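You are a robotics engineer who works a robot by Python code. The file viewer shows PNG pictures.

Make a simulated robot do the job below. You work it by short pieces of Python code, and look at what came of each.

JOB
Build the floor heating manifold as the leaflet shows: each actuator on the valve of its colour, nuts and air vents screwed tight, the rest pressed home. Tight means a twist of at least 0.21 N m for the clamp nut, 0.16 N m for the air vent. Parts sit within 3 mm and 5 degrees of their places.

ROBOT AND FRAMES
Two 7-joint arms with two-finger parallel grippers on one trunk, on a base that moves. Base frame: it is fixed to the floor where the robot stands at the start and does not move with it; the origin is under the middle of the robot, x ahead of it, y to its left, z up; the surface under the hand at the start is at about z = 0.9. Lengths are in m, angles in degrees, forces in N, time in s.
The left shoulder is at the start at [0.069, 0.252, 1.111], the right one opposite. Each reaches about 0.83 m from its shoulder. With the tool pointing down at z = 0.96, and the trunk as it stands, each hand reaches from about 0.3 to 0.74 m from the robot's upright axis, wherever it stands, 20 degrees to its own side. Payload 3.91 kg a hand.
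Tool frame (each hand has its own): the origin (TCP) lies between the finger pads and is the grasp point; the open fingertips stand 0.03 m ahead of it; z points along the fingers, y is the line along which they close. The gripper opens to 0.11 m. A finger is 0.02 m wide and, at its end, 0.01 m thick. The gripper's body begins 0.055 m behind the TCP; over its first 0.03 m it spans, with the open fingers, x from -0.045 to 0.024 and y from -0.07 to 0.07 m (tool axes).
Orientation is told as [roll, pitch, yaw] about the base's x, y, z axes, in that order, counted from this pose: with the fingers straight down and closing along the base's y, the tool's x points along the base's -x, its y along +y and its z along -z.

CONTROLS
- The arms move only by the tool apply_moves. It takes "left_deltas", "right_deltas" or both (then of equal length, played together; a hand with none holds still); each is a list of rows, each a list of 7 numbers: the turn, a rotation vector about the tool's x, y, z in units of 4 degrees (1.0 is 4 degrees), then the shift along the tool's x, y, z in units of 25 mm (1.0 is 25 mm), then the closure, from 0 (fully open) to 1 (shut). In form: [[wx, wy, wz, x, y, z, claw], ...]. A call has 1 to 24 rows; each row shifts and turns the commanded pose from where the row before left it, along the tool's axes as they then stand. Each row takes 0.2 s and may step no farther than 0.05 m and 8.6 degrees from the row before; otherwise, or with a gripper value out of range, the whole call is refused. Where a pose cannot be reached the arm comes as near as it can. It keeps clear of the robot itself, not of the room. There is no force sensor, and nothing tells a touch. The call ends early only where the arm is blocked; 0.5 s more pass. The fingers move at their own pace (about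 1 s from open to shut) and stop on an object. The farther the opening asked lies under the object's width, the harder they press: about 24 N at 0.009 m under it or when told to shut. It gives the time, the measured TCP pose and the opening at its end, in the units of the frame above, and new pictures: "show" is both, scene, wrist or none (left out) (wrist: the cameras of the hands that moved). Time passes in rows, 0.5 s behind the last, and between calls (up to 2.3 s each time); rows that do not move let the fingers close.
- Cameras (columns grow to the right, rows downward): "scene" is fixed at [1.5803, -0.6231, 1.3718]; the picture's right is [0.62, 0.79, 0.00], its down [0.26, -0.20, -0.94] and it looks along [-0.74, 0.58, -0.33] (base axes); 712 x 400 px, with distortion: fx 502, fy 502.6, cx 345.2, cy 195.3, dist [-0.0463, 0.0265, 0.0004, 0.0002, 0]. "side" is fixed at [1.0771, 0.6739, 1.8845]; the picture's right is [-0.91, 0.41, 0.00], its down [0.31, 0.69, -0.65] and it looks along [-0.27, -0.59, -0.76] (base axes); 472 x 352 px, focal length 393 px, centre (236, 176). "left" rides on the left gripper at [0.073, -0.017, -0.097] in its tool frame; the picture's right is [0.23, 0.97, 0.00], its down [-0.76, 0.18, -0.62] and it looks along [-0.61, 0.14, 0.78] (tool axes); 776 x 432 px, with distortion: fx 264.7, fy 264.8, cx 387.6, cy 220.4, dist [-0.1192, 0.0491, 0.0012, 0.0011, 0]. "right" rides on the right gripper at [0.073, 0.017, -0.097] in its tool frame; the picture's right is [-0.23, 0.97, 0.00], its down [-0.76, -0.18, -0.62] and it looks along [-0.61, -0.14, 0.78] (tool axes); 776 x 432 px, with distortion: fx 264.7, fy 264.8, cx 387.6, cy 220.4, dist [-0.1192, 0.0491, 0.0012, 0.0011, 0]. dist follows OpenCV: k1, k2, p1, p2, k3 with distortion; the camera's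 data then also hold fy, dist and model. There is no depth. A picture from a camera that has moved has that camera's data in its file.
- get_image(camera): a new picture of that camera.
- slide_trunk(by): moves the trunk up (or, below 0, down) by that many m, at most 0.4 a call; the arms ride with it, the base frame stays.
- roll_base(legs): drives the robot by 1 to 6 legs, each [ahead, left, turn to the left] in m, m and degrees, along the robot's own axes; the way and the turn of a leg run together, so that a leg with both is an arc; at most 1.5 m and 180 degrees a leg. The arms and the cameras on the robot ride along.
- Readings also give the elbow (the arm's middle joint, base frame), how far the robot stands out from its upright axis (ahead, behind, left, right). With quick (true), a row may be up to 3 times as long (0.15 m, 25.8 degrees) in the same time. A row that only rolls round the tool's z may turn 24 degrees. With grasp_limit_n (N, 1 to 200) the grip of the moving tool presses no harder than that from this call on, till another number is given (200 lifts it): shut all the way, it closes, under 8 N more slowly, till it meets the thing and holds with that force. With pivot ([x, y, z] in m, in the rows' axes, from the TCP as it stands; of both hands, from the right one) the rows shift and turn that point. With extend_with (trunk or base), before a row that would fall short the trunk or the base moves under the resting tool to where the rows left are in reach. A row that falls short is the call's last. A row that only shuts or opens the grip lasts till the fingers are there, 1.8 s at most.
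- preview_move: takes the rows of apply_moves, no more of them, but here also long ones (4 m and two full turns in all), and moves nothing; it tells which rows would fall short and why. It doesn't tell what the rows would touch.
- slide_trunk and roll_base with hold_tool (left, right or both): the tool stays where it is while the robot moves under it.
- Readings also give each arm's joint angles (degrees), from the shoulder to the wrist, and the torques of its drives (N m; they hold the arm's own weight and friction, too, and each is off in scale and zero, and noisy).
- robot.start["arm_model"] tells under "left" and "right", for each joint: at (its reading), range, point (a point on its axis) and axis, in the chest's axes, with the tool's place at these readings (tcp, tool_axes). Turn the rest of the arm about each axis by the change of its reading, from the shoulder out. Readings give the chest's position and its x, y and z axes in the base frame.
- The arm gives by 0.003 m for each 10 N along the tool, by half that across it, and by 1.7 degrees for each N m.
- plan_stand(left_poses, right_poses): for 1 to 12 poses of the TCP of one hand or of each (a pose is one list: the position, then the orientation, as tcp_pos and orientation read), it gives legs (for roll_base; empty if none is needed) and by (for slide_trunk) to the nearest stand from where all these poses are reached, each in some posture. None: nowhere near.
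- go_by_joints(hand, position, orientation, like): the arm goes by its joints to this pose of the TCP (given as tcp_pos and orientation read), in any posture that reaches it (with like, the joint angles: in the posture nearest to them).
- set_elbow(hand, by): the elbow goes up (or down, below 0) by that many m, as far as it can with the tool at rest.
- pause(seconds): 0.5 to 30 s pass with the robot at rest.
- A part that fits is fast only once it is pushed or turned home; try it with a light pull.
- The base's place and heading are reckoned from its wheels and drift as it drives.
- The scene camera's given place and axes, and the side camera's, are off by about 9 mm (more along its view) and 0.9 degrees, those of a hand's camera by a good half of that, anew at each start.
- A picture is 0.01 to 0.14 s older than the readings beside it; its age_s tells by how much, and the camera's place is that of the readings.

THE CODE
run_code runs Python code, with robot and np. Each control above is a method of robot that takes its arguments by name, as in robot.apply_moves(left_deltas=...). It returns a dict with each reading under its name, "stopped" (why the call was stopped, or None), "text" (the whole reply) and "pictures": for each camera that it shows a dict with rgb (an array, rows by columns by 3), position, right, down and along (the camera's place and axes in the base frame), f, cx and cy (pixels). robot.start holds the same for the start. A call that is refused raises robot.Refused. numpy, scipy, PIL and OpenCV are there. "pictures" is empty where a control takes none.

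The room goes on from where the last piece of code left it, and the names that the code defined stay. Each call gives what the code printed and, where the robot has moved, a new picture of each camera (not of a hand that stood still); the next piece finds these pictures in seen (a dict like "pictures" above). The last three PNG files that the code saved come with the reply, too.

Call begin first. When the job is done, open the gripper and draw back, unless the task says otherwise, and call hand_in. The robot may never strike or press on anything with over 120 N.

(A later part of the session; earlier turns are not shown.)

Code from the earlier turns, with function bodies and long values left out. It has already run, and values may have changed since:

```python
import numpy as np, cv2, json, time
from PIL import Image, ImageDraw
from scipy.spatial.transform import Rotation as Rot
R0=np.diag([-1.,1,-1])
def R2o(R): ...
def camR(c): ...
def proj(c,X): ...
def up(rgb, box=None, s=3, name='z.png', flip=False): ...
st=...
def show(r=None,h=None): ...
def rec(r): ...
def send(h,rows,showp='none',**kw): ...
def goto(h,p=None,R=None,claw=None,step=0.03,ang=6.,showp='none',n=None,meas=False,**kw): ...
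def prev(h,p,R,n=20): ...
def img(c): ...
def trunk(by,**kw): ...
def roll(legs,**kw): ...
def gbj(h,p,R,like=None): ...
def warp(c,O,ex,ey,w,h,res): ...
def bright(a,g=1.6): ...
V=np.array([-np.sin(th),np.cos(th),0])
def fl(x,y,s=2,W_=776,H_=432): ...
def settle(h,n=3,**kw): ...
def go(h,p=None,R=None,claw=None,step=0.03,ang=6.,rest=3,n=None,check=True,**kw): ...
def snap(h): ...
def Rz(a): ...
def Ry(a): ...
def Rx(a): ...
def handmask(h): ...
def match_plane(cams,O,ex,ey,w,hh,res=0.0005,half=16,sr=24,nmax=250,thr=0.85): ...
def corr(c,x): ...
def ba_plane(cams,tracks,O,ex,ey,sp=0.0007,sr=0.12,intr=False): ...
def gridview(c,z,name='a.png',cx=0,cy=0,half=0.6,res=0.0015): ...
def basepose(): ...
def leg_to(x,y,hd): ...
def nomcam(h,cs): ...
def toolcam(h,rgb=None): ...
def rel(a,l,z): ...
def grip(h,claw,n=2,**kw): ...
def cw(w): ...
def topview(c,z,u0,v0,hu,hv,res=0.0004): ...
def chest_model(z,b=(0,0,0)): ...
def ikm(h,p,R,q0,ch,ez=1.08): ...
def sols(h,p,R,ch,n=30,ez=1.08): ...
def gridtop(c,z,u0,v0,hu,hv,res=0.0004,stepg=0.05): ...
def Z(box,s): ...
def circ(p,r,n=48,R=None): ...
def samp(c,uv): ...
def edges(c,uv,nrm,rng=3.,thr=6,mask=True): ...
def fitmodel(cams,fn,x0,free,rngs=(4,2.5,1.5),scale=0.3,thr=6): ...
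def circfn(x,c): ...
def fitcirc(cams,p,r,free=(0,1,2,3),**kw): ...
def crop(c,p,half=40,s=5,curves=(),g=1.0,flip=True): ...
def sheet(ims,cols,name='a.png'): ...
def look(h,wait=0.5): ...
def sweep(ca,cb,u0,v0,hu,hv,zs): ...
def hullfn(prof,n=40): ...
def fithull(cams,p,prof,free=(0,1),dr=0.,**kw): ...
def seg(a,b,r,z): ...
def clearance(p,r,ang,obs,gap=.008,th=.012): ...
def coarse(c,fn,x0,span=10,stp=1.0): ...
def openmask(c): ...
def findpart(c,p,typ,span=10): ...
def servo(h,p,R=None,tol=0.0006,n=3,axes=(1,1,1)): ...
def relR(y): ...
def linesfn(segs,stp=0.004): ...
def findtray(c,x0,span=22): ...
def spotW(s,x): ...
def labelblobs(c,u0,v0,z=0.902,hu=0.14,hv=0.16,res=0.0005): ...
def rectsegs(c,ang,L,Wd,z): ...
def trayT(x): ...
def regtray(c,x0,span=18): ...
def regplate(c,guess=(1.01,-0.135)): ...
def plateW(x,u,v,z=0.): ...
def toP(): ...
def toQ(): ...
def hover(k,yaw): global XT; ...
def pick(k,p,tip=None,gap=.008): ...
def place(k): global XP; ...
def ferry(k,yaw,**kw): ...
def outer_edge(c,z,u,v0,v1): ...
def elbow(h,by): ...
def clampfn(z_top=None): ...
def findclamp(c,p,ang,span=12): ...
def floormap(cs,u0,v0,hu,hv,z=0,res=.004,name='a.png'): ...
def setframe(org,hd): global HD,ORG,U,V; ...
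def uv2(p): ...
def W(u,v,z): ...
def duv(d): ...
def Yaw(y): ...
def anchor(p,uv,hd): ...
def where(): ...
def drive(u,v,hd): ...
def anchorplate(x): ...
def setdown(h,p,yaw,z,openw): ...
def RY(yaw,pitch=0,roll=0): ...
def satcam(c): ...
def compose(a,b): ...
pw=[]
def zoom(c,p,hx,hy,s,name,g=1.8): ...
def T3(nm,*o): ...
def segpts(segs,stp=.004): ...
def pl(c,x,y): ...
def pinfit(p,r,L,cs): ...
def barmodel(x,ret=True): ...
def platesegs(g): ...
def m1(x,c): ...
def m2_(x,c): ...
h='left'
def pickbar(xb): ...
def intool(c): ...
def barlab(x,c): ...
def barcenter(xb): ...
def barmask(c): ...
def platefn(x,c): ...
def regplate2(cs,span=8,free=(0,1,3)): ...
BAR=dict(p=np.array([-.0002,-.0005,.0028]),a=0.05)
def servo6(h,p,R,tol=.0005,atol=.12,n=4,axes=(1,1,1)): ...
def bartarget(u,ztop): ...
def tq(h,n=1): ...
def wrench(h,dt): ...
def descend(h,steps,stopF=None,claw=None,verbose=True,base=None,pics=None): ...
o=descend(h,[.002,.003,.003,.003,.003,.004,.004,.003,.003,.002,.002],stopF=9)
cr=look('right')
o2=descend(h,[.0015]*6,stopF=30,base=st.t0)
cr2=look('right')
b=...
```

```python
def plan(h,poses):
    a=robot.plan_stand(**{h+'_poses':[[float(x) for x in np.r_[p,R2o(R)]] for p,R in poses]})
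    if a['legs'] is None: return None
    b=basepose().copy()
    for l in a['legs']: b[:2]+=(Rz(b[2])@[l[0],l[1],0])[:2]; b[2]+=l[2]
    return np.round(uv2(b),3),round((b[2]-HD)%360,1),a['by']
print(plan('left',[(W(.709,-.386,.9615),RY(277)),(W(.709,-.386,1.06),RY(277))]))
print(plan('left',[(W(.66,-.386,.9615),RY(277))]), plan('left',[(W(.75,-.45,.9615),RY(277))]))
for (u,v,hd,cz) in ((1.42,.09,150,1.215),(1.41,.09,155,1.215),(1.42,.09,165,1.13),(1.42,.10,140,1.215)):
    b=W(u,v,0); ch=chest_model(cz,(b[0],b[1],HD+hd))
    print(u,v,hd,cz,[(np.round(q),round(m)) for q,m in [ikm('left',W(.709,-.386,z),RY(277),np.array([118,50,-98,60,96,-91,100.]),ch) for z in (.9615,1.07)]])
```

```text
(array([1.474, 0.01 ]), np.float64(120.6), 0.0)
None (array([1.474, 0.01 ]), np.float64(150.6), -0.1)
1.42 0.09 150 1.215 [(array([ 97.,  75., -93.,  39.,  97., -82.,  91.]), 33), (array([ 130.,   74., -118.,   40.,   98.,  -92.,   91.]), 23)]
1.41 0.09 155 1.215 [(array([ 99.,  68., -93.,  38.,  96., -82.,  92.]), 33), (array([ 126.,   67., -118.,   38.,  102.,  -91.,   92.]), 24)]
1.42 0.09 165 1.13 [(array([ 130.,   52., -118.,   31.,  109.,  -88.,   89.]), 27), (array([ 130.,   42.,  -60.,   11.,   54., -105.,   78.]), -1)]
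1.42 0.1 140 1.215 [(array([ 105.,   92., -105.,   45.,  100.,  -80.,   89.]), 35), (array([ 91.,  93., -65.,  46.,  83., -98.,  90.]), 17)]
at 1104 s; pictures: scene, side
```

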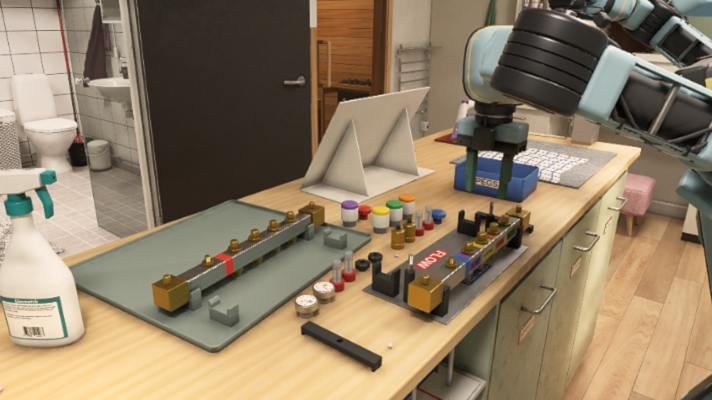

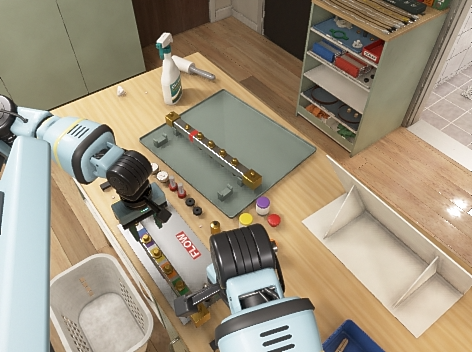

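```python
go(h,W(.98,-.2,1.11),RY(270)); roll([[0,0,-30.]]); print(where()); drive(1.41,.085,where()[2])
go(h,W(.90,-.15,1.10),RY(270)); c=openmask(look(h)); x,z,q=regplate2([c],span=15); print(x,q); 
if q[0]>20 and q[1]<.2: anchorplate(x)
fv=[]
for u,v,z,yw in [(.75,-.25,1.06,187),(.76,-.42,1.07,187),(.72,-.39,1.05,277)]:
    go(h,W(u,v,z),RY(yw),ang=8,claw=cw(.09)); fv.append(openmask(look(h))); print(fv[-1]['q'],np.round(uv2(st.r['left_elbow']),2),st.r['left_elbow'][2])
def fbar(x,c):
    S=[]
    for sg_,bl in((1,46),(-1,40)):
        y0,y1=sg_*176,sg_*(176+bl)
        S+=[((-17,y0,3.5),(17,y0,3.5)),((-17,y1,3.5),(17,y1,3.5)),((-20,y0+sg_*3,3.5),(-20,y1-sg_*3,3.5)),((20,y0+sg_*3,3.5),(20,y1-sg_*3,3.5))]
    for y in(-77.7+9,-77.7-9): S.append(((-12,y,0),(12,y,0)))
    for y in (155,-150,-77.7,38): S+=[((sx*14.8,y-8,-.8),(sx*14.8,y+8,-.8)) for sx in(-1,1)]
    X,T=segpts(S); R=Rz(x[3]); return (X@R.T+x[:3])/1000,T@R.T
x0=np.r_[W(.7101-.0015,-.3872-.0004,.958)*1000,HD+7.2]
def vis(c,fn,x):
    X,T=fn(x,c); uv=proj(c,X); Xc=(X-c['position'])@camR(c); ok=(Xc[:,2]>.03)&(np.hypot(Xc[:,0],Xc[:,1])<1.6*Xc[:,2])&(uv[:,1]>5)&(uv[:,1]<425)&(uv[:,0]>5)&(uv[:,0]<770); ok[ok]=c['mask'][uv[ok,1].astype(int),uv[ok,0].astype(int)]>0
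    return lambda x,c:tuple(a[ok] for a in fn(x,c))
d,s=coarse(fv[1],vis(fv[1],fbar,x0),x0,8,.8); x0[:3]+=d*1000
xf,q=fitmodel(fv,fbar,x0,(0,1,3),rngs=(3,2,1.5,1.2)); print(d,uv2(xf[:2]/1000),xf[3]-HD,q)
sheet([crop(c,(388,110),(260,110),2.5,[fbar(xf,c)[0]]) for c in fv[:2]],1)
```

```text
[  1.474    0.0853 151.2258]
base [  1.4147   0.0833 151.5258]
[ 1.013  -0.1372  0.2842] (91, 0.15)
re-anchored [ 3.01 -2.19  0.28] base [  1.4126   0.0835 151.2416]
[130.6, 81.8, -110.3, 81.7, 92.8, -92.9, 35.1] [ 1.03 -0.37] 1.2314
[130.2, 89.6, -103.5, 61.7, 85.8, -98.1, 7.4] [ 1.06 -0.39] 1.2189
[122.9, 80.0, -105.4, 51.7, 92.1, -91.7, 97.3] [ 1.02 -0.36] 1.2303
[-0.0008 -0.      0.    ] [ 0.7084 -0.3879] 7.150995749250921 (255, 0.43)
at 1121 s; pictures: scene, right, left, side, a.png
```

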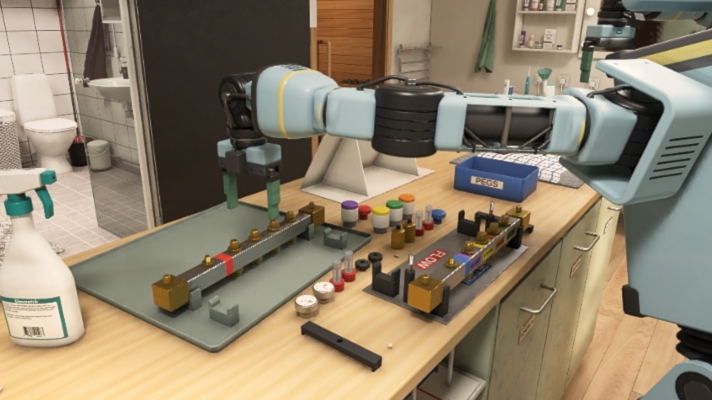

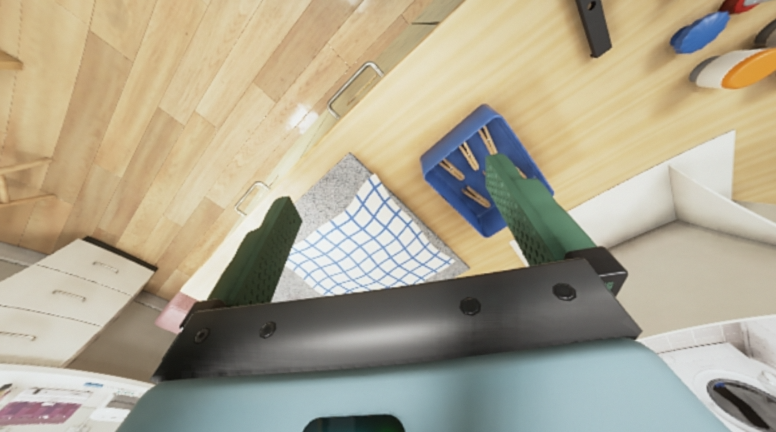

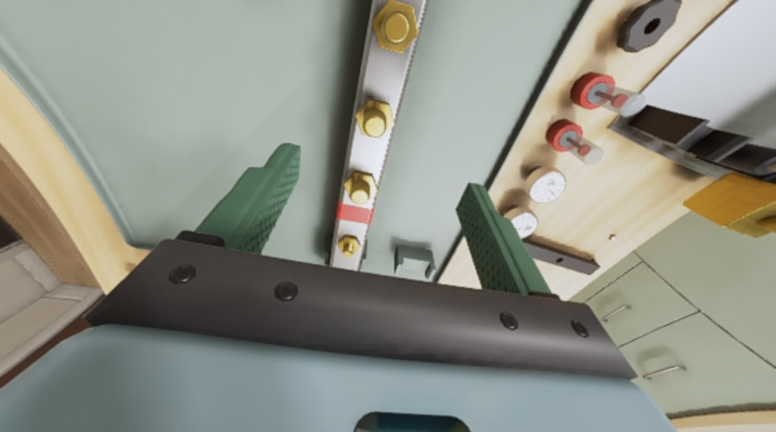

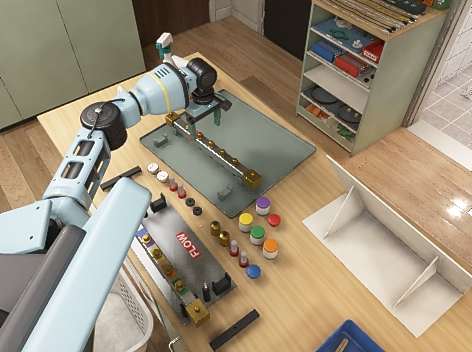

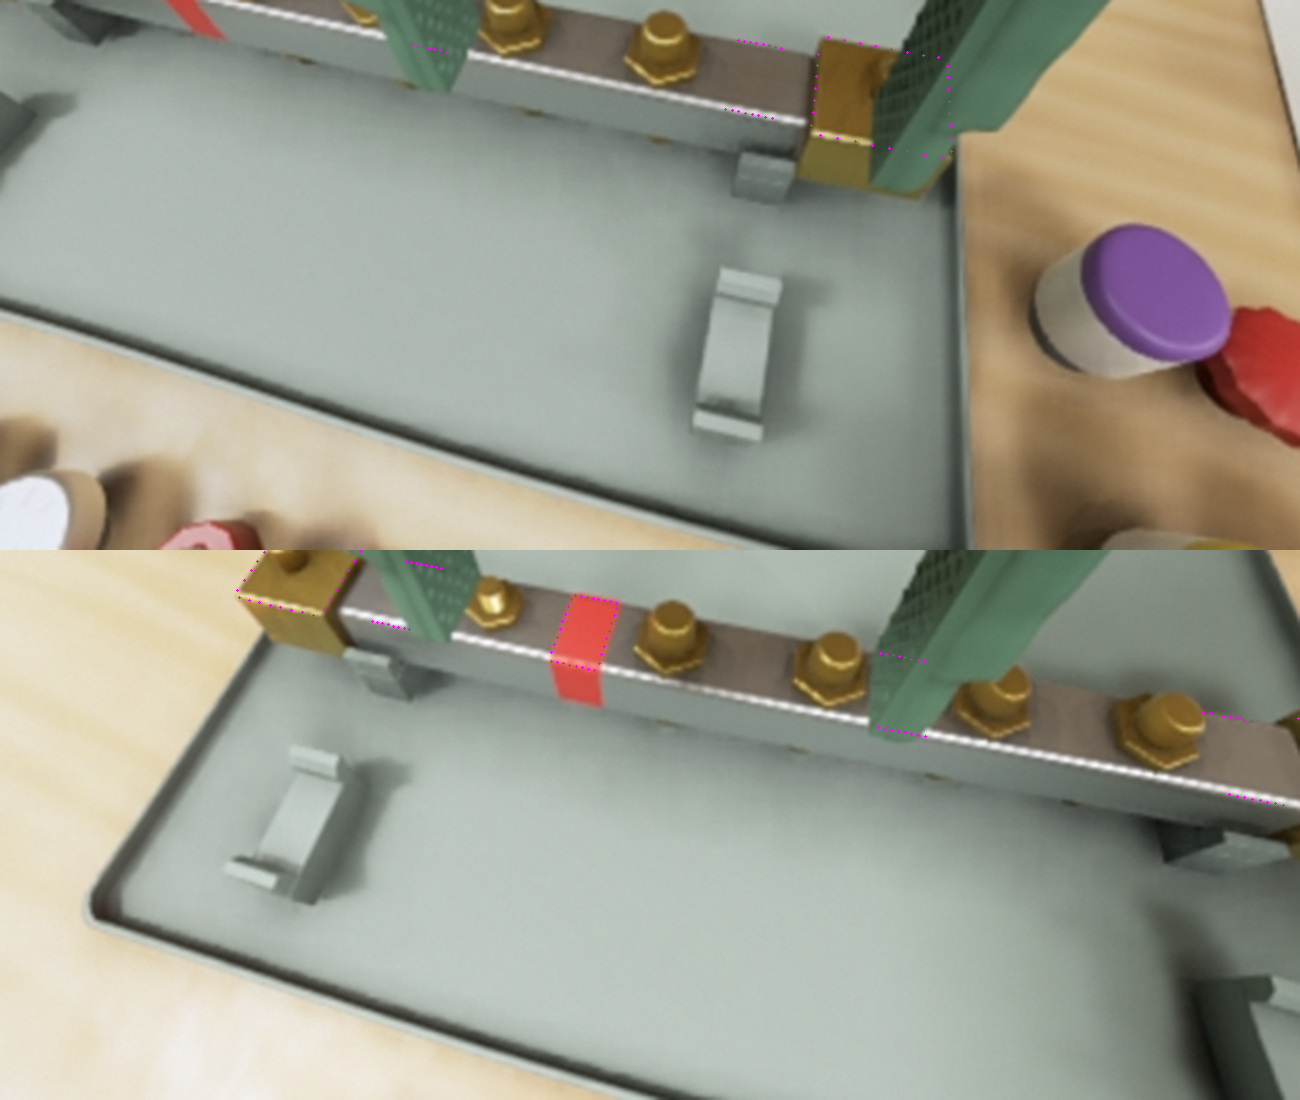

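```python
xg=xf.copy(); xg[:3]+=Rz(xf[3])@[0,1.85,0]
cf=pickbar(xg)
pt,Rt=cf[0]['tcp']; b0=Rt.T@(xf[:3]/1000-pt); print('predicted',b0*1000)
ims=[]
for c in (o[0][0],cf[2]):
    t=intool(c); cv=[]
    for s0 in (.0663,.0103):
        p,r,q=fitcirc([t],[s0,0,-.0155],.007,free=(0,1,3),rngs=(3,2,1.5)); print(np.round(p*1000,2),round(r*1000,2),q); cv.append(circ(p,r))
    ims.append(crop(t,(410,130),(80,130),3,cv))
sheet(ims,2)
go(h,st.cmd[h][0]*[1,1,0]+[0,0,1.0],step=.006,rest=0); go(h,st.cmd[h][0]*[1,1,0]+[0,0,1.08],step=.015)
go(h,W(.93,-.19,1.09),RY(270),step=.02,ang=3); print(st.r['left_joint angles'])
```

```text
[ 0.2402  0.5054 -0.0849] [115.7, 76.6, -115.9, 47.4, 104.0, -77.9, 94.9]
0.0316 0.0316 0.9615874989409522 0.9744274380174505 [10.34, -2.25, 4.55, -0.75, 0.02, -0.01, -0.15] [13.0, -4.44, 7.13, -1.33, 0.06, -0.02, -0.16]
predicted [-1.4995  0.4359  3.5869]
[ 66.08   0.28 -15.5 ] 7.08 (44, 0.48)
[  9.45  -0.75 -15.5 ] 7.12 (35, 0.46)
[ 65.2    0.15 -15.5 ] 7.1 (38, 0.62)
[  8.48  -0.41 -15.5 ] 6.99 (37, 0.2)
[131.5, 99.8, -96.5, 126.8, 97.1, -105.4, 147.2]
at 1139 s; pictures: scene, left, side, a.png
```

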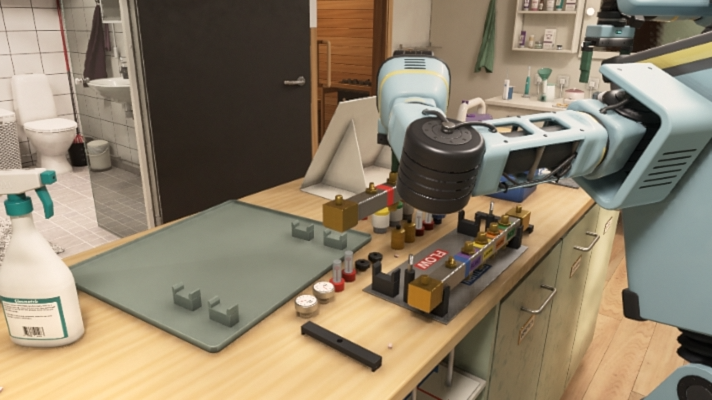

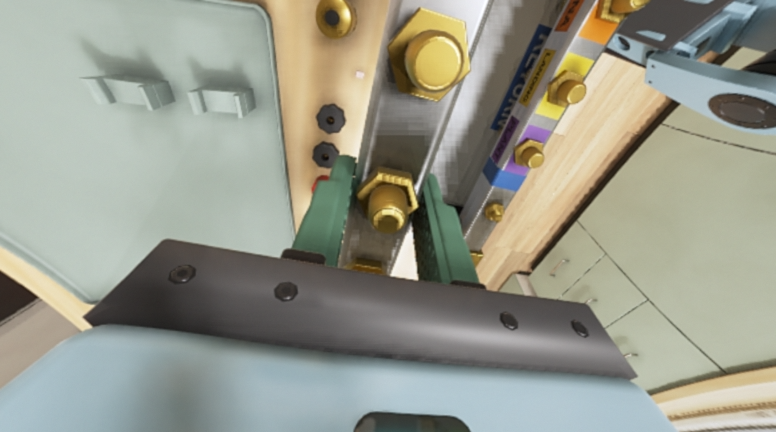

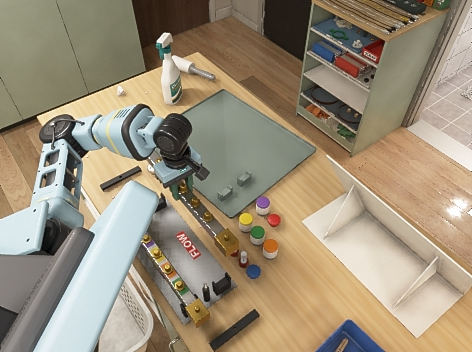

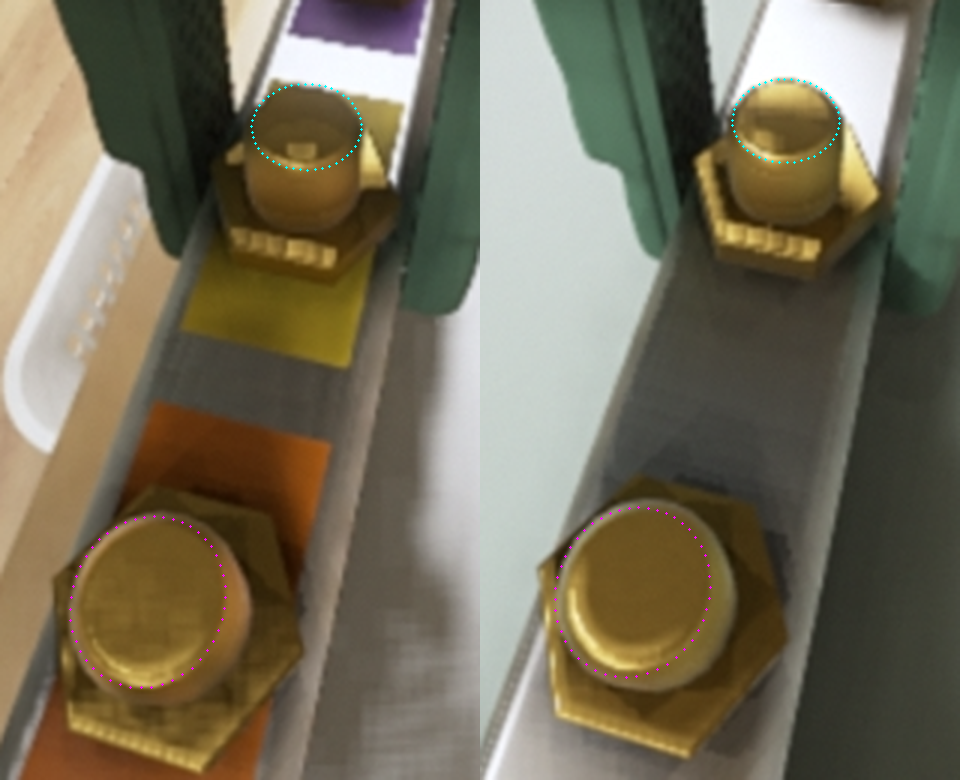

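```python
BAR=dict(p=np.array([-.00105,-.00045,.0032]),a=0.05)
l=leg_to(*W(1.47,.09,0)[:2],HD+180); roll([[l[0],l[1],0.],[0,0,l[2]]],hold_tool='left'); print(where()); show()
rv=[]
for u,v in ((1.04,-.17),(1.02,-.135)):
    go(h,W(u,v,1.08),RY(270),step=.02); rv.append(barmask(look(h))); print(regplate2([rv[-1]]),rv[-1]['q'])
x,z,q=regplate2(rv); print(x,q); anchorplate(x)
p,R=bartarget(.9618,.995); go(h,p+[0,0,.085],R,step=.02); go(h,p+[0,0,.025],R,step=.015); print(servo6(h,p+[0,0,.025],R,n=3)[1:]); go(h,st.cmd[h][0]-[0,0,.025],step=.006,check=False)
c,e,er=servo6(h,p,R); print(e,er)
go('right',W(1.0,.14,1.16),RY(180),claw=cw(.06)); go('right',W(.93,.060,1.085),RY(180,-3)); cr=look('right'); print(uv2(cr['position']),cr['position'][2])
sheet([crop(cr,W(.975,.04,.95),(70,55),8,g=1.3)],1)
```

```text
[   1.4664    0.0916 -179.3584]
left pos [1.0425, 0.0289, 1.0876] ori [0.1, 0.2, -70.2] w 0.0316 q [122.4, 44.8, -98.1, 87.7, 99.8, -91.9, 132.5] elb [1.3386, -0.0616, 1.2587]
right pos [1.0109, 0.4626, 1.2523] ori [0.2, -0.1, -160.4] w 0.1102 q [142.5, 33.1, -92.3, 99.1, 120.8, -100.9, 68.7] elb [1.0489, 0.7617, 1.3688]
base [1.4564, 0.4757, -160.2] trunk [-0.461, 0.053] chest [1.4346, 0.4657, 1.2113] out [0.596, 0.28, 0.538, 0.473]
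(array([ 1.0074, -0.134 , -0.5152]), np.float64(903.2), (31, 0.1)) [125.9, 55.2, -98.0, 116.2, 100.7, -90.8, 149.8]
(array([ 1.0066, -0.1342, -0.0423]), np.float64(903.2), (44, 0.12)) [123.0, 48.0, -97.9, 111.0, 100.1, -89.3, 151.7]
[ 1.0071 -0.1343 -0.2402] (70, 0.23)
re-anchored [-2.9   0.71 -0.24] base [   1.4683    0.0928 -179.1183]
(array([-1.13,  0.43, -0.98]), array([-0.27,  0.22,  0.38]))
[-0.65 -0.39  1.41] [-0.17  0.23  0.36]
[1.0123 0.0404] 1.1782024215595457
at 1166 s; pictures: scene, right, left, side, a.png
```

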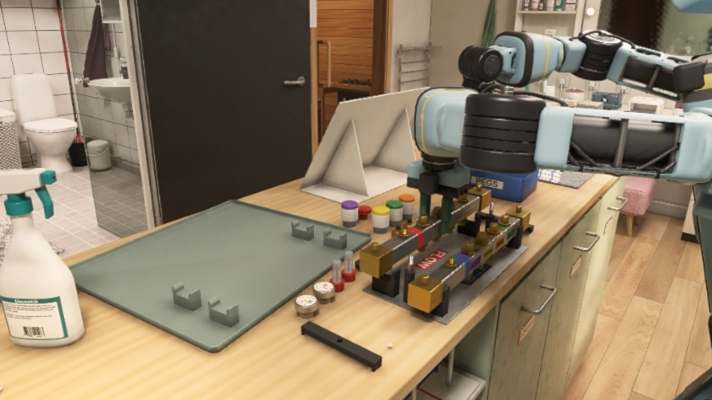

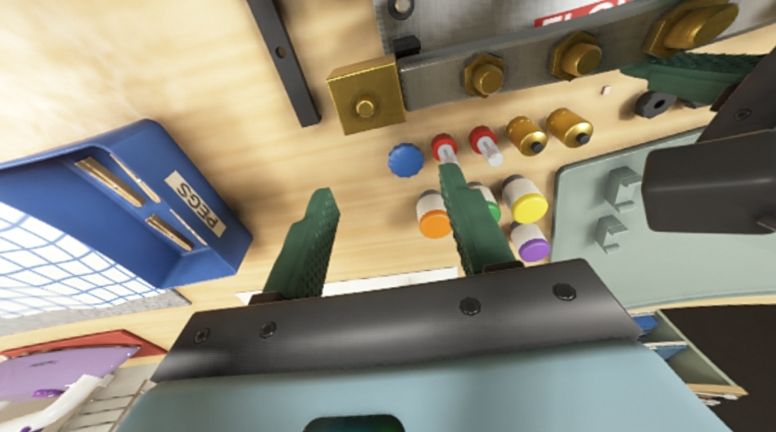

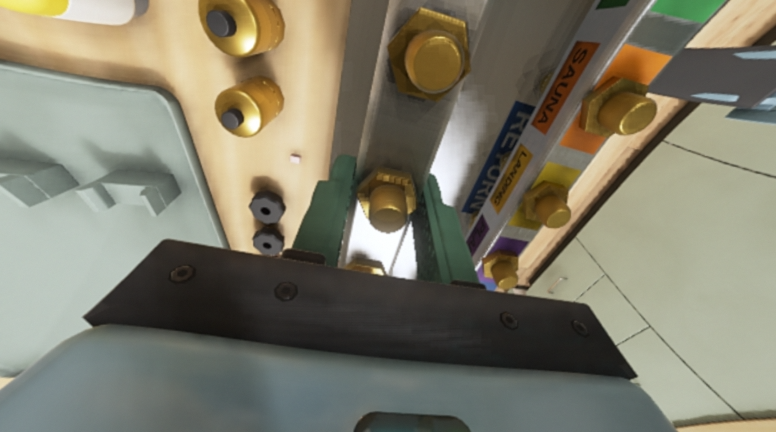

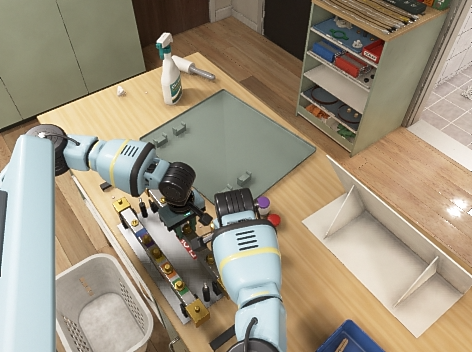

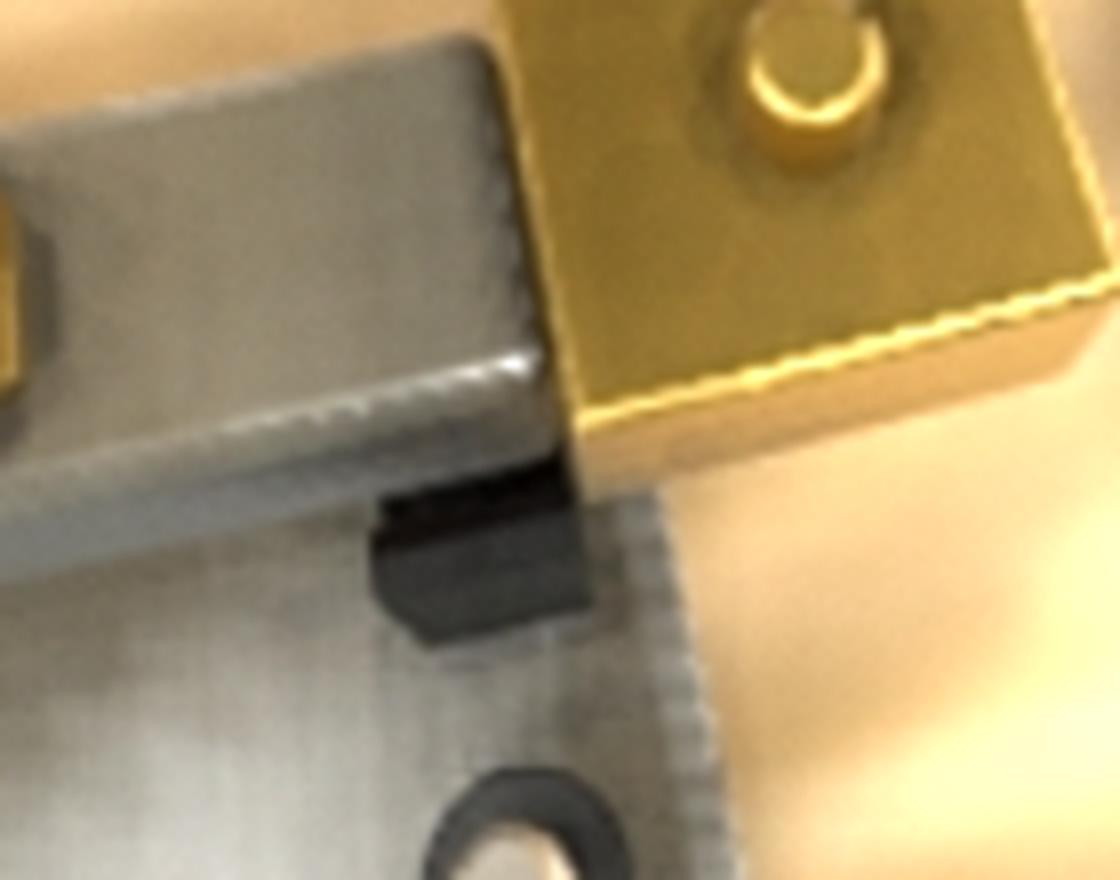

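```python
for i in range(5):
    c=look(h); e=p-c['tcp'][0]; er=Rot.from_matrix(R@c['tcp'][1].T).as_rotvec()
    print(np.round(duv(e)*1000,2),np.round(np.degrees(er),2),'cmd-meas',np.round(duv(st.cmd[h][0]-c['tcp'][0])*1000,1),np.round(np.degrees(Rot.from_matrix(st.cmd[h][1]@c['tcp'][1].T).as_rotvec()),2),c['q'],st.r['left_joint torques'][4:],np.round(c['chest'][0],4))
    if i<4: go(h,st.cmd[h][0]+.7*e,Rot.from_rotvec(.7*er).as_matrix()@st.cmd[h][1],check=False,rest=1)
print(st.r['text'][-200:])
```

```text
[-0.35 -0.26  1.63] [-0.15  0.25  0.35] cmd-meas [-0.6  0.9  0.3] [0.04 0.06 0.13] [113.7, 41.0, -102.0, 96.4, 93.7, -81.5, 143.5] [0.05, 0.04, -0.22] [1.4356 0.466  1.217 ]
[-0.34  0.34  0.27] [-0.37  0.02 -0.16] cmd-meas [-0.8  1.4  0.1] [-0.29 -0.   -0.13] [113.8, 41.3, -101.9, 96.7, 93.7, -81.3, 144.0] [0.03, 0.08, -0.16] [1.4356 0.466  1.217 ]
[ 0.28 -0.07  0.25] [ 0.12 -0.22 -0.09] cmd-meas [-0.4  1.2  0.2] [-0.06 -0.23 -0.17] [113.9, 41.2, -102.0, 96.9, 93.3, -81.4, 144.3] [-0.02, 0.06, -0.24] [1.4356 0.466  1.217 ]
[0.29 0.17 0.3 ] [ 0.12 -0.22 -0.12] cmd-meas [-0.2  1.4  0.5] [ 0.02 -0.38 -0.27] [113.9, 41.3, -102.0, 96.9, 93.3, -81.4, 144.3] [0.04, 0.13, -0.19] [1.4356 0.466  1.217 ]
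[ 0.19 -0.11 -0.73] [-0.25  0.09  0.36] cmd-meas [-0.1  1.2 -0.4] [-0.26 -0.22  0.13] [113.8, 41.2, -101.8, 96.5, 93.8, -81.6, 143.5] [0.07, 0.05, -0.19] [1.4356 0.466  1.217 ]
[1.4564, 0.4757, -160.2]
stands out: [0.58, 0.28, 0.522, 0.313]
chest position: [1.4356, 0.466, 1.217]
chest axes: [[-0.8953, -0.3213, -0.3086], [0.3378, -0.9412, -0.0002], [-0.2904, -0.1045, 0.9512]]
at 1171 s; pictures: scene, side
```

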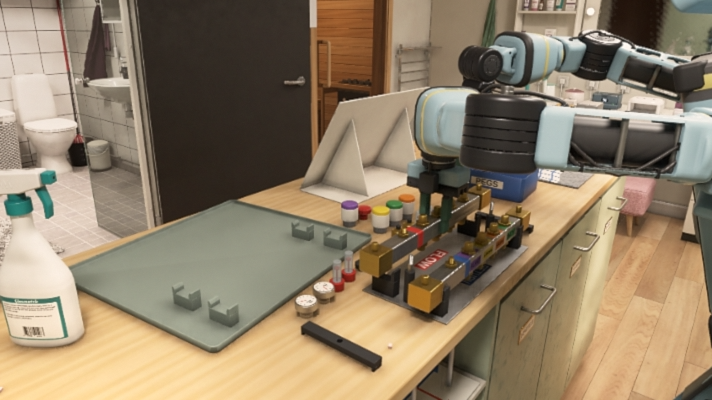

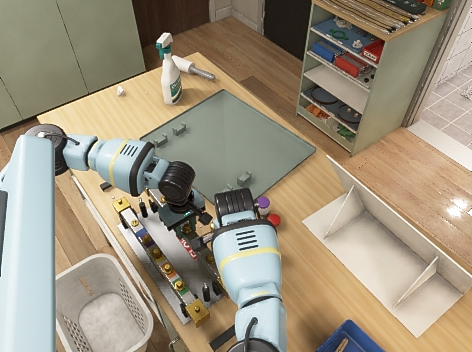

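```python
go(h,st.cmd[h][0]+.0004*V,Rz(.12)@st.cmd[h][1],check=False,rest=0)
o=descend(h,[.002,.003,.003,.003,.003,.004,.004,.004,.003,.002,.002,.002,.002],stopF=10)
cr=look('right'); sheet([crop(cr,W(.975,.04,.95),(70,55),5,g=1.3)],1)
```

```text
cmd 996.6 z 997.2 uv [-47.8   0.9] defl [0. 0. 0.] F [0. 0. 0.] t7 -0.22 w 0.0316
cmd 993.6 z 994.5 uv [-47.3   0.9] defl [0.5 0.1 0.3] F [ 0.2 -0.5  0.2] t7 -0.16 w 0.0316
cmd 990.6 z 990.7 uv [-47.2   1.2] defl [ 0.6  0.3 -0.5] F [-0.1 -0.2 -0.8] t7 -0.18 w 0.0316
cmd 987.6 z 987.5 uv [-47.3   1.7] defl [ 0.6  0.9 -0.8] F [-0.2 -0.7  0.1] t7 -0.19 w 0.0316
cmd 984.6 z 985.6 uv [-48.5   1.6] defl [-0.6  0.8  0.4] F [-0.2 -0.4  0.5] t7 -0.21 w 0.0316
cmd 980.6 z 981.1 uv [-46.8   1. ] defl [ 1.   0.2 -0.1] F [-0.2 -0.4  0.2] t7 -0.21 w 0.0316
cmd 976.6 z 976.3 uv [-47.4   1. ] defl [ 0.5  0.2 -0.9] F [-0.2 -0.2 -0.9] t7 -0.17 w 0.0316
cmd 972.6 z 972.7 uv [-48.4   2.3] defl [-0.5  1.5 -0.5] F [ 0.6 -0.7 -0. ] t7 -0.24 w 0.0316
cmd 969.6 z 970.0 uv [-48.1   1.4] defl [-0.2  0.6 -0.2] F [ 1.3 -0.6 -0.1] t7 -0.25 w 0.0316
cmd 967.6 z 969.7 uv [-48.3   1.8] defl [-0.4  1.   1.5] F [-1.2 -0.9  3.9] t7 -0.14 w 0.0316
cmd 965.6 z 969.6 uv [-48.2   1.7] defl [-0.4  0.9  3.4] F [-2.8 -2.2  9.1] t7 -0.16 w 0.0316
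cmd 963.6 z 969.6 uv [-47.8   2.2] defl [0.  1.3 5.4] F [-4.  -3.2 13.3] t7 -0.20 w 0.0316
at 1185 s; pictures: scene, left, side, a.png
```

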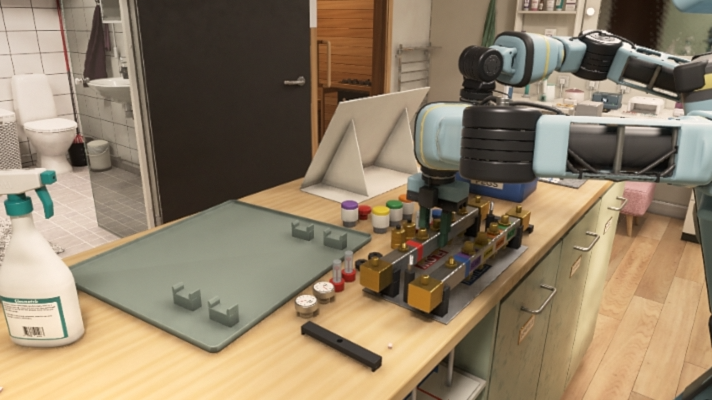

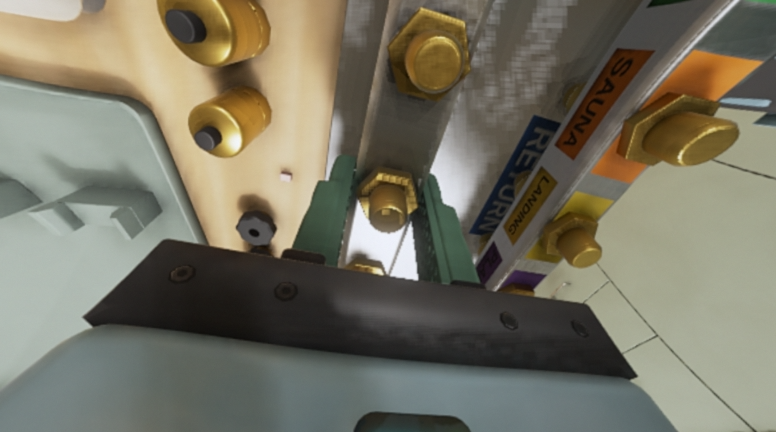

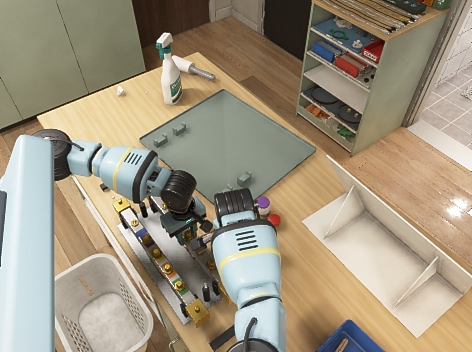

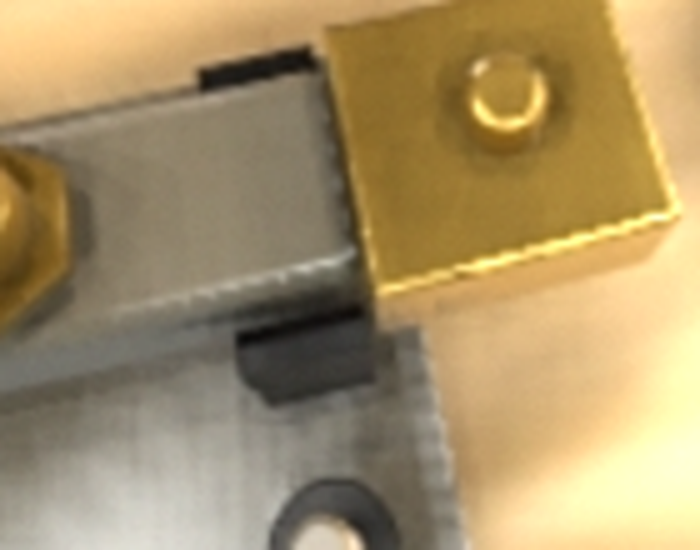

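```python
go(h,st.cmd[h][0]+[0,0,.004],check=False,rest=1); grip(h,cw(.050)); go(h,st.cmd[h][0]+[0,0,.06],step=.012,check=False)
go('right',W(1.0,.16,1.17),RY(180)); go('right',W(1.05,.30,1.25),RY(180)); go(h,st.cmd[h][0]+[0,0,.03],claw=0.)
av=[]
for u,v,z,yw in [(1.01,-.135,1.07,270),(1.01,-.26,1.06,270),(1.01,-.30,1.06,225),(1.0,-.30,1.06,180),(1.0,-.135,1.07,180),(1.0,.03,1.06,180),(1.01,.03,1.06,135),(1.01,0.0,1.06,90),(1.01,-.12,1.07,90),(1.01,-.24,1.07,90)]:
    go(h,W(u,v,z),RY(yw),ang=8); av.append(openmask(look(h)))
go(h,W(1.0,-.3,1.08),RY(180),ang=8)
print(regplate2(av,span=0,free=(0,1,2,3)))
Image.fromarray(np.vstack([gridtop(av[4],.985,1.01,-.135,.09,.25,.00033),np.hstack([gridtop(av[5],.985,1.01,-.01,.09,.125,.00033),gridtop(av[3],.985,1.01,-.26,.09,.125,.00033)])[:,:1516]])).save('a.png')
```

```text
(array([ 1.0108, -0.1351,  0.4086]), np.float64(904.1232682326905), (357, 0.54))
at 1220 s; pictures: scene, right, left, side, a.png
```

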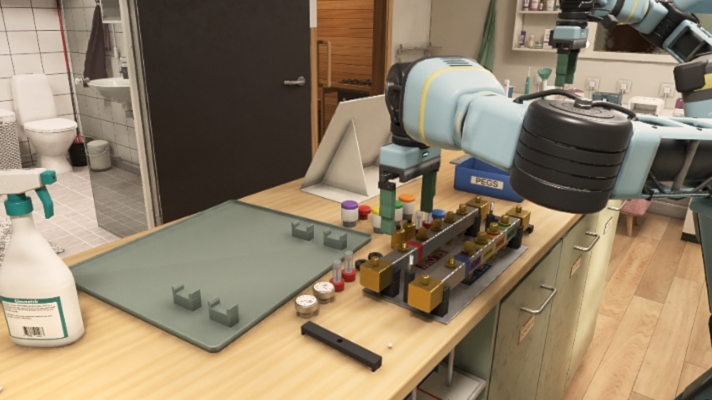

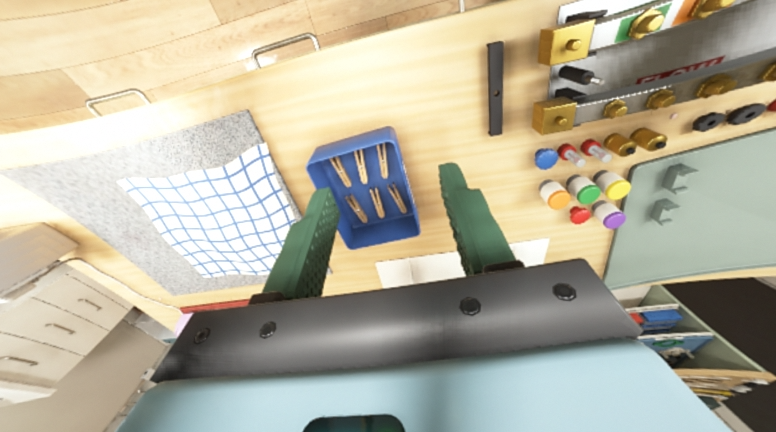

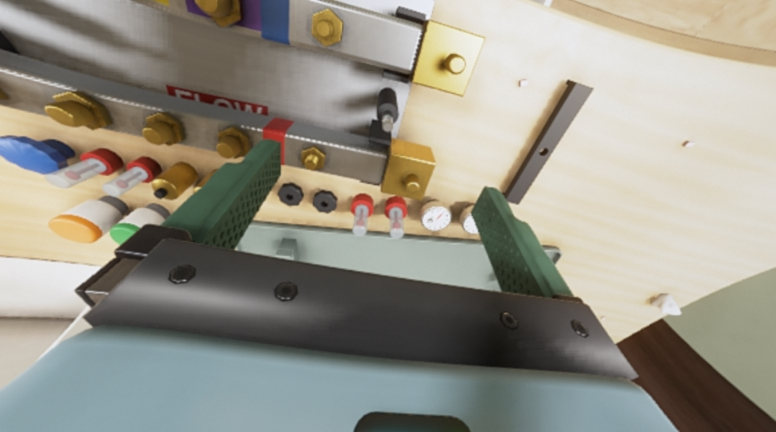

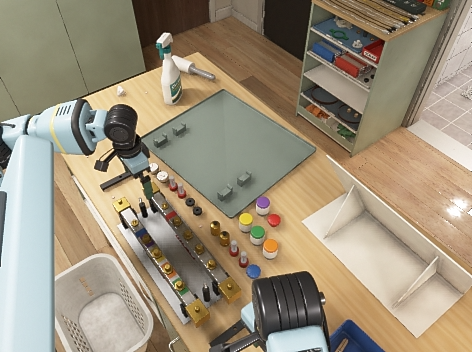

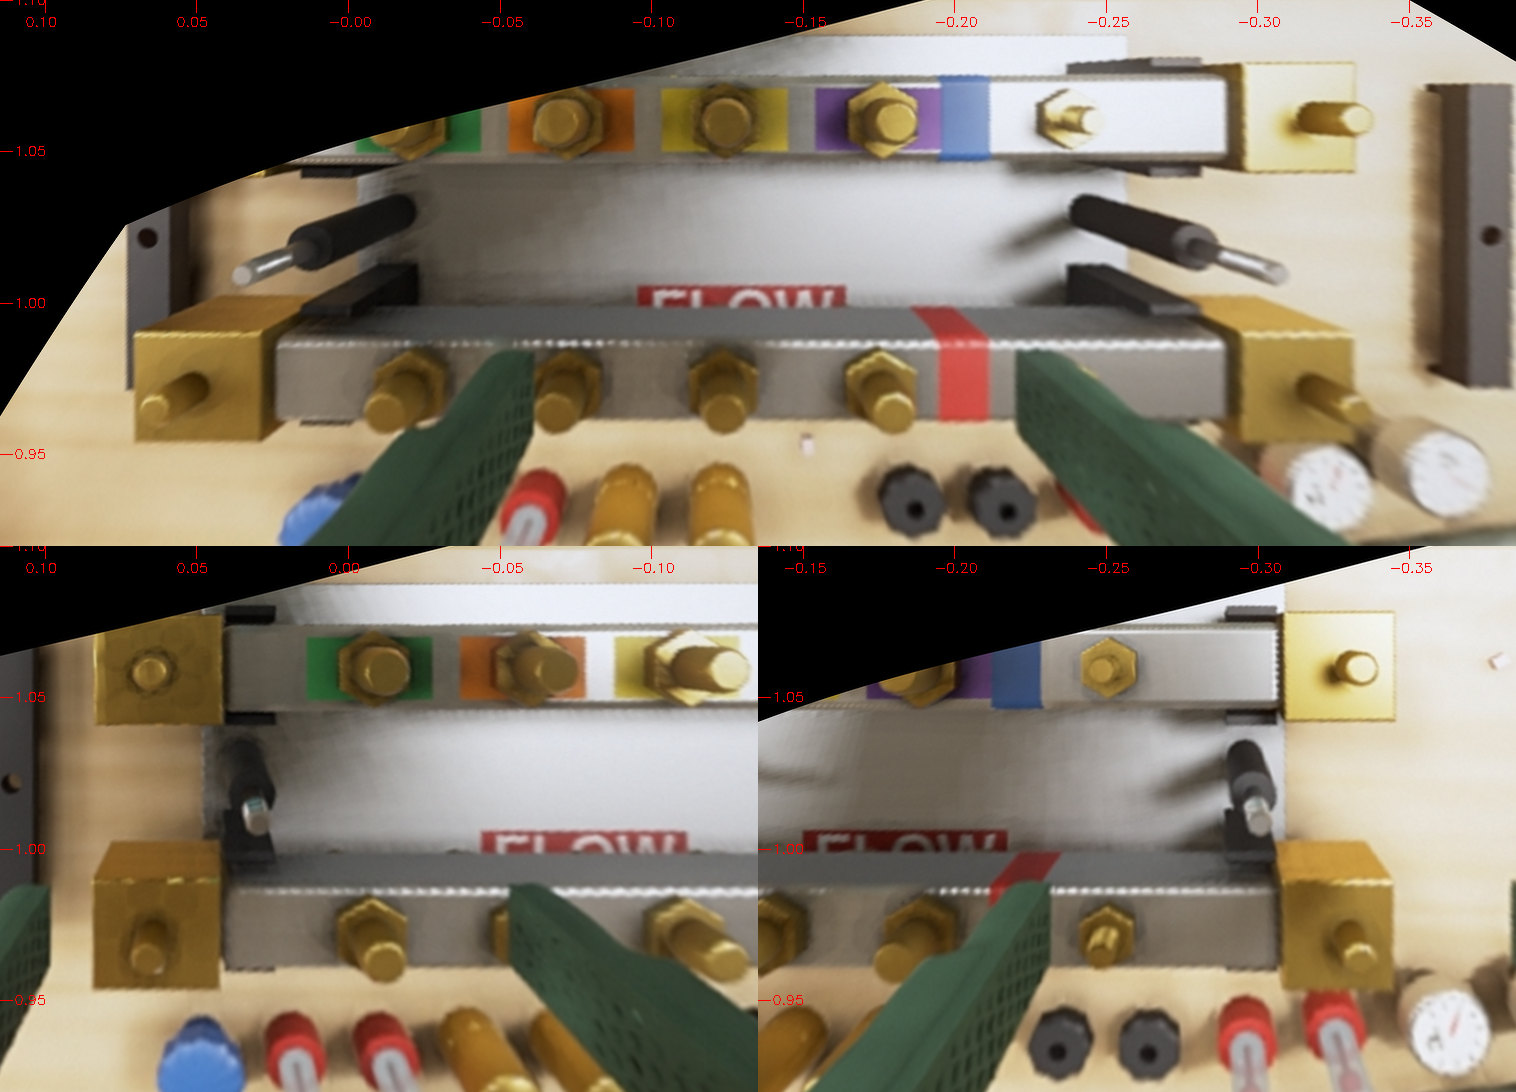

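```python
def pl2(p): return np.round((uv2(p)-[1.01,-.135])*1000,2)
POST=[(0,8.6),(-30,8.6)]; STUD=[(0,3.2),(-1,4.1),(-20,4.1)]
ims=[]; STP={}
for nm,v,idx in (('R',-.1655,(1,2,3,9)),('L',.1655,(5,6,7))):
    ps=[]
    for i in idx:
        p,dr,q,cv=fithull([av[i]],W(1.01,-.135+v,.9615),[(0,8.6),(-58,8.6)],rngs=(3,2,1.5)); p2,dr,q2,cv2_=fithull([av[i]],p+[0,0,.029],STUD,rngs=(2,1.5)); print(nm,i,pl2(p),q,pl2(p2),q2); ps.append(p); ims.append(crop(av[i],p,36,5,[cv[0],cv2_[0]]))
    p2,dr,q2,cv2_=fithull([av[i] for i in idx],np.mean(ps,0)+[0,0,.029],STUD,free=(0,1,2),rngs=(2,1.5)); print('  stud all',pl2(p2),p2[2],q2)
    STP[nm]=np.mean(ps,0)
sheet(ims,4)
def clampfn():
    segs=[((.069,.010,0),(-.069,.010,0)),((.069,-.010,0),(-.069,-.010,0)),((.0695,-.008,0),(.0695,.008,0)),((-.0695,-.008,0),(-.0695,.008,0))]
    lf=linesfn(segs,.005); Xh,Th=circfn(np.array([0,0,0,4.35]),None)
    def fn(x,c):
        X,T=lf(x,c); R=Rz(x[3]); return np.vstack([X,Xh@R.T+x[:3]/1000]),np.vstack([T,Th@R.T])
    return fn
def pickclamp(uv):
    p=W(*uv,.915); go(h,[p[0],p[1],1.08],RY(180),claw=cw(.05),rest=0); go(h,[p[0],p[1],.99]); c=look(h)
    x,q,X=findclamp(c,p,HD); ph,r,qh=fitcirc([c],x[:3]/1000,.0043,free=(0,1,3),rngs=(2,1.5)); print(duv(x[:3]/1000-p)*1000,x[3]-HD,q,duv(ph-p)*1000,qh); assert q[1]<.5 and qh[1]<.2
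    R=Rz(x[3]+180)@R0; go(h,[ph[0],ph[1],.96],R,claw=cw(.034)); go(h,[ph[0],ph[1],.9355],step=.012); print(servo6(h,[ph[0],ph[1],.9355],R,tol=.0008,atol=.4,n=3)[1:])
    w=grip(h,1.0); c1=look(h); go(h,st.cmd[h][0]+[0,0,.02],step=.01,rest=0); go(h,[p[0],p[1],1.07]); c2=look(h); print(w,c1['tcp'][0][2])
    zt=(c1['tcp'][0][2]-.915); t=intool(c2); t['mask'][:]=255
    pc,r,q=fitcirc([t],[0,0,zt],.00435,free=(0,1),rngs=(3,2,1.5)); print('in hand',pc*1000,q)
    return c2,t,pc
c2,t,pc=pickclamp((1.0,-.475)); sheet([crop(t,(388,190),(50,40),8,[circ(pc,.00435)],g=1.5)],1,'b.png')
```

```text
R 1 [   0.59 -164.96] (79, 0.22) [   0.49 -165.19] (44, 0.27)
R 2 [  -0.85 -164.86] (80, 0.16) [  -2.13 -166.78] (39, 0.46)
R 3 [   0.36 -165.1 ] (75, 0.19) [   0.49 -165.05] (46, 0.19)
R 9 [   0.   -165.93] (80, 0.36) [  -1.04 -165.68] (54, 0.44)
  stud all [   0.25 -165.29] 0.9899740188670518 (194, 0.7)
L 5 [  1.11 164.98] (64, 0.34) [  0.55 165.38] (43, 0.21)
L 6 [  1.09 164.26] (78, 0.15) [  1.12 164.25] (38, 0.28)
L 7 [ -0.05 164.84] (80, 0.15) [ -0.05 165.1 ] (37, 0.23)
  stud all [ -0.19 165.18] 0.990392054888481 (135, 0.44)
[ 1.1644 -1.9348  0.    ] -0.3123403064037795 (108, 0.24) [ 1.1886 -2.0948  0.    ] (48, 0.08)
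(array([ 0.27,  0.87, -0.07]), array([ 0.02, -0.15,  0.02]))
0.0191 0.9355919735705339
in hand [ 0.9005 -0.0223 20.592 ] (33, 0.29)
at 1233 s; pictures: scene, left, side, a.png, b.png
```

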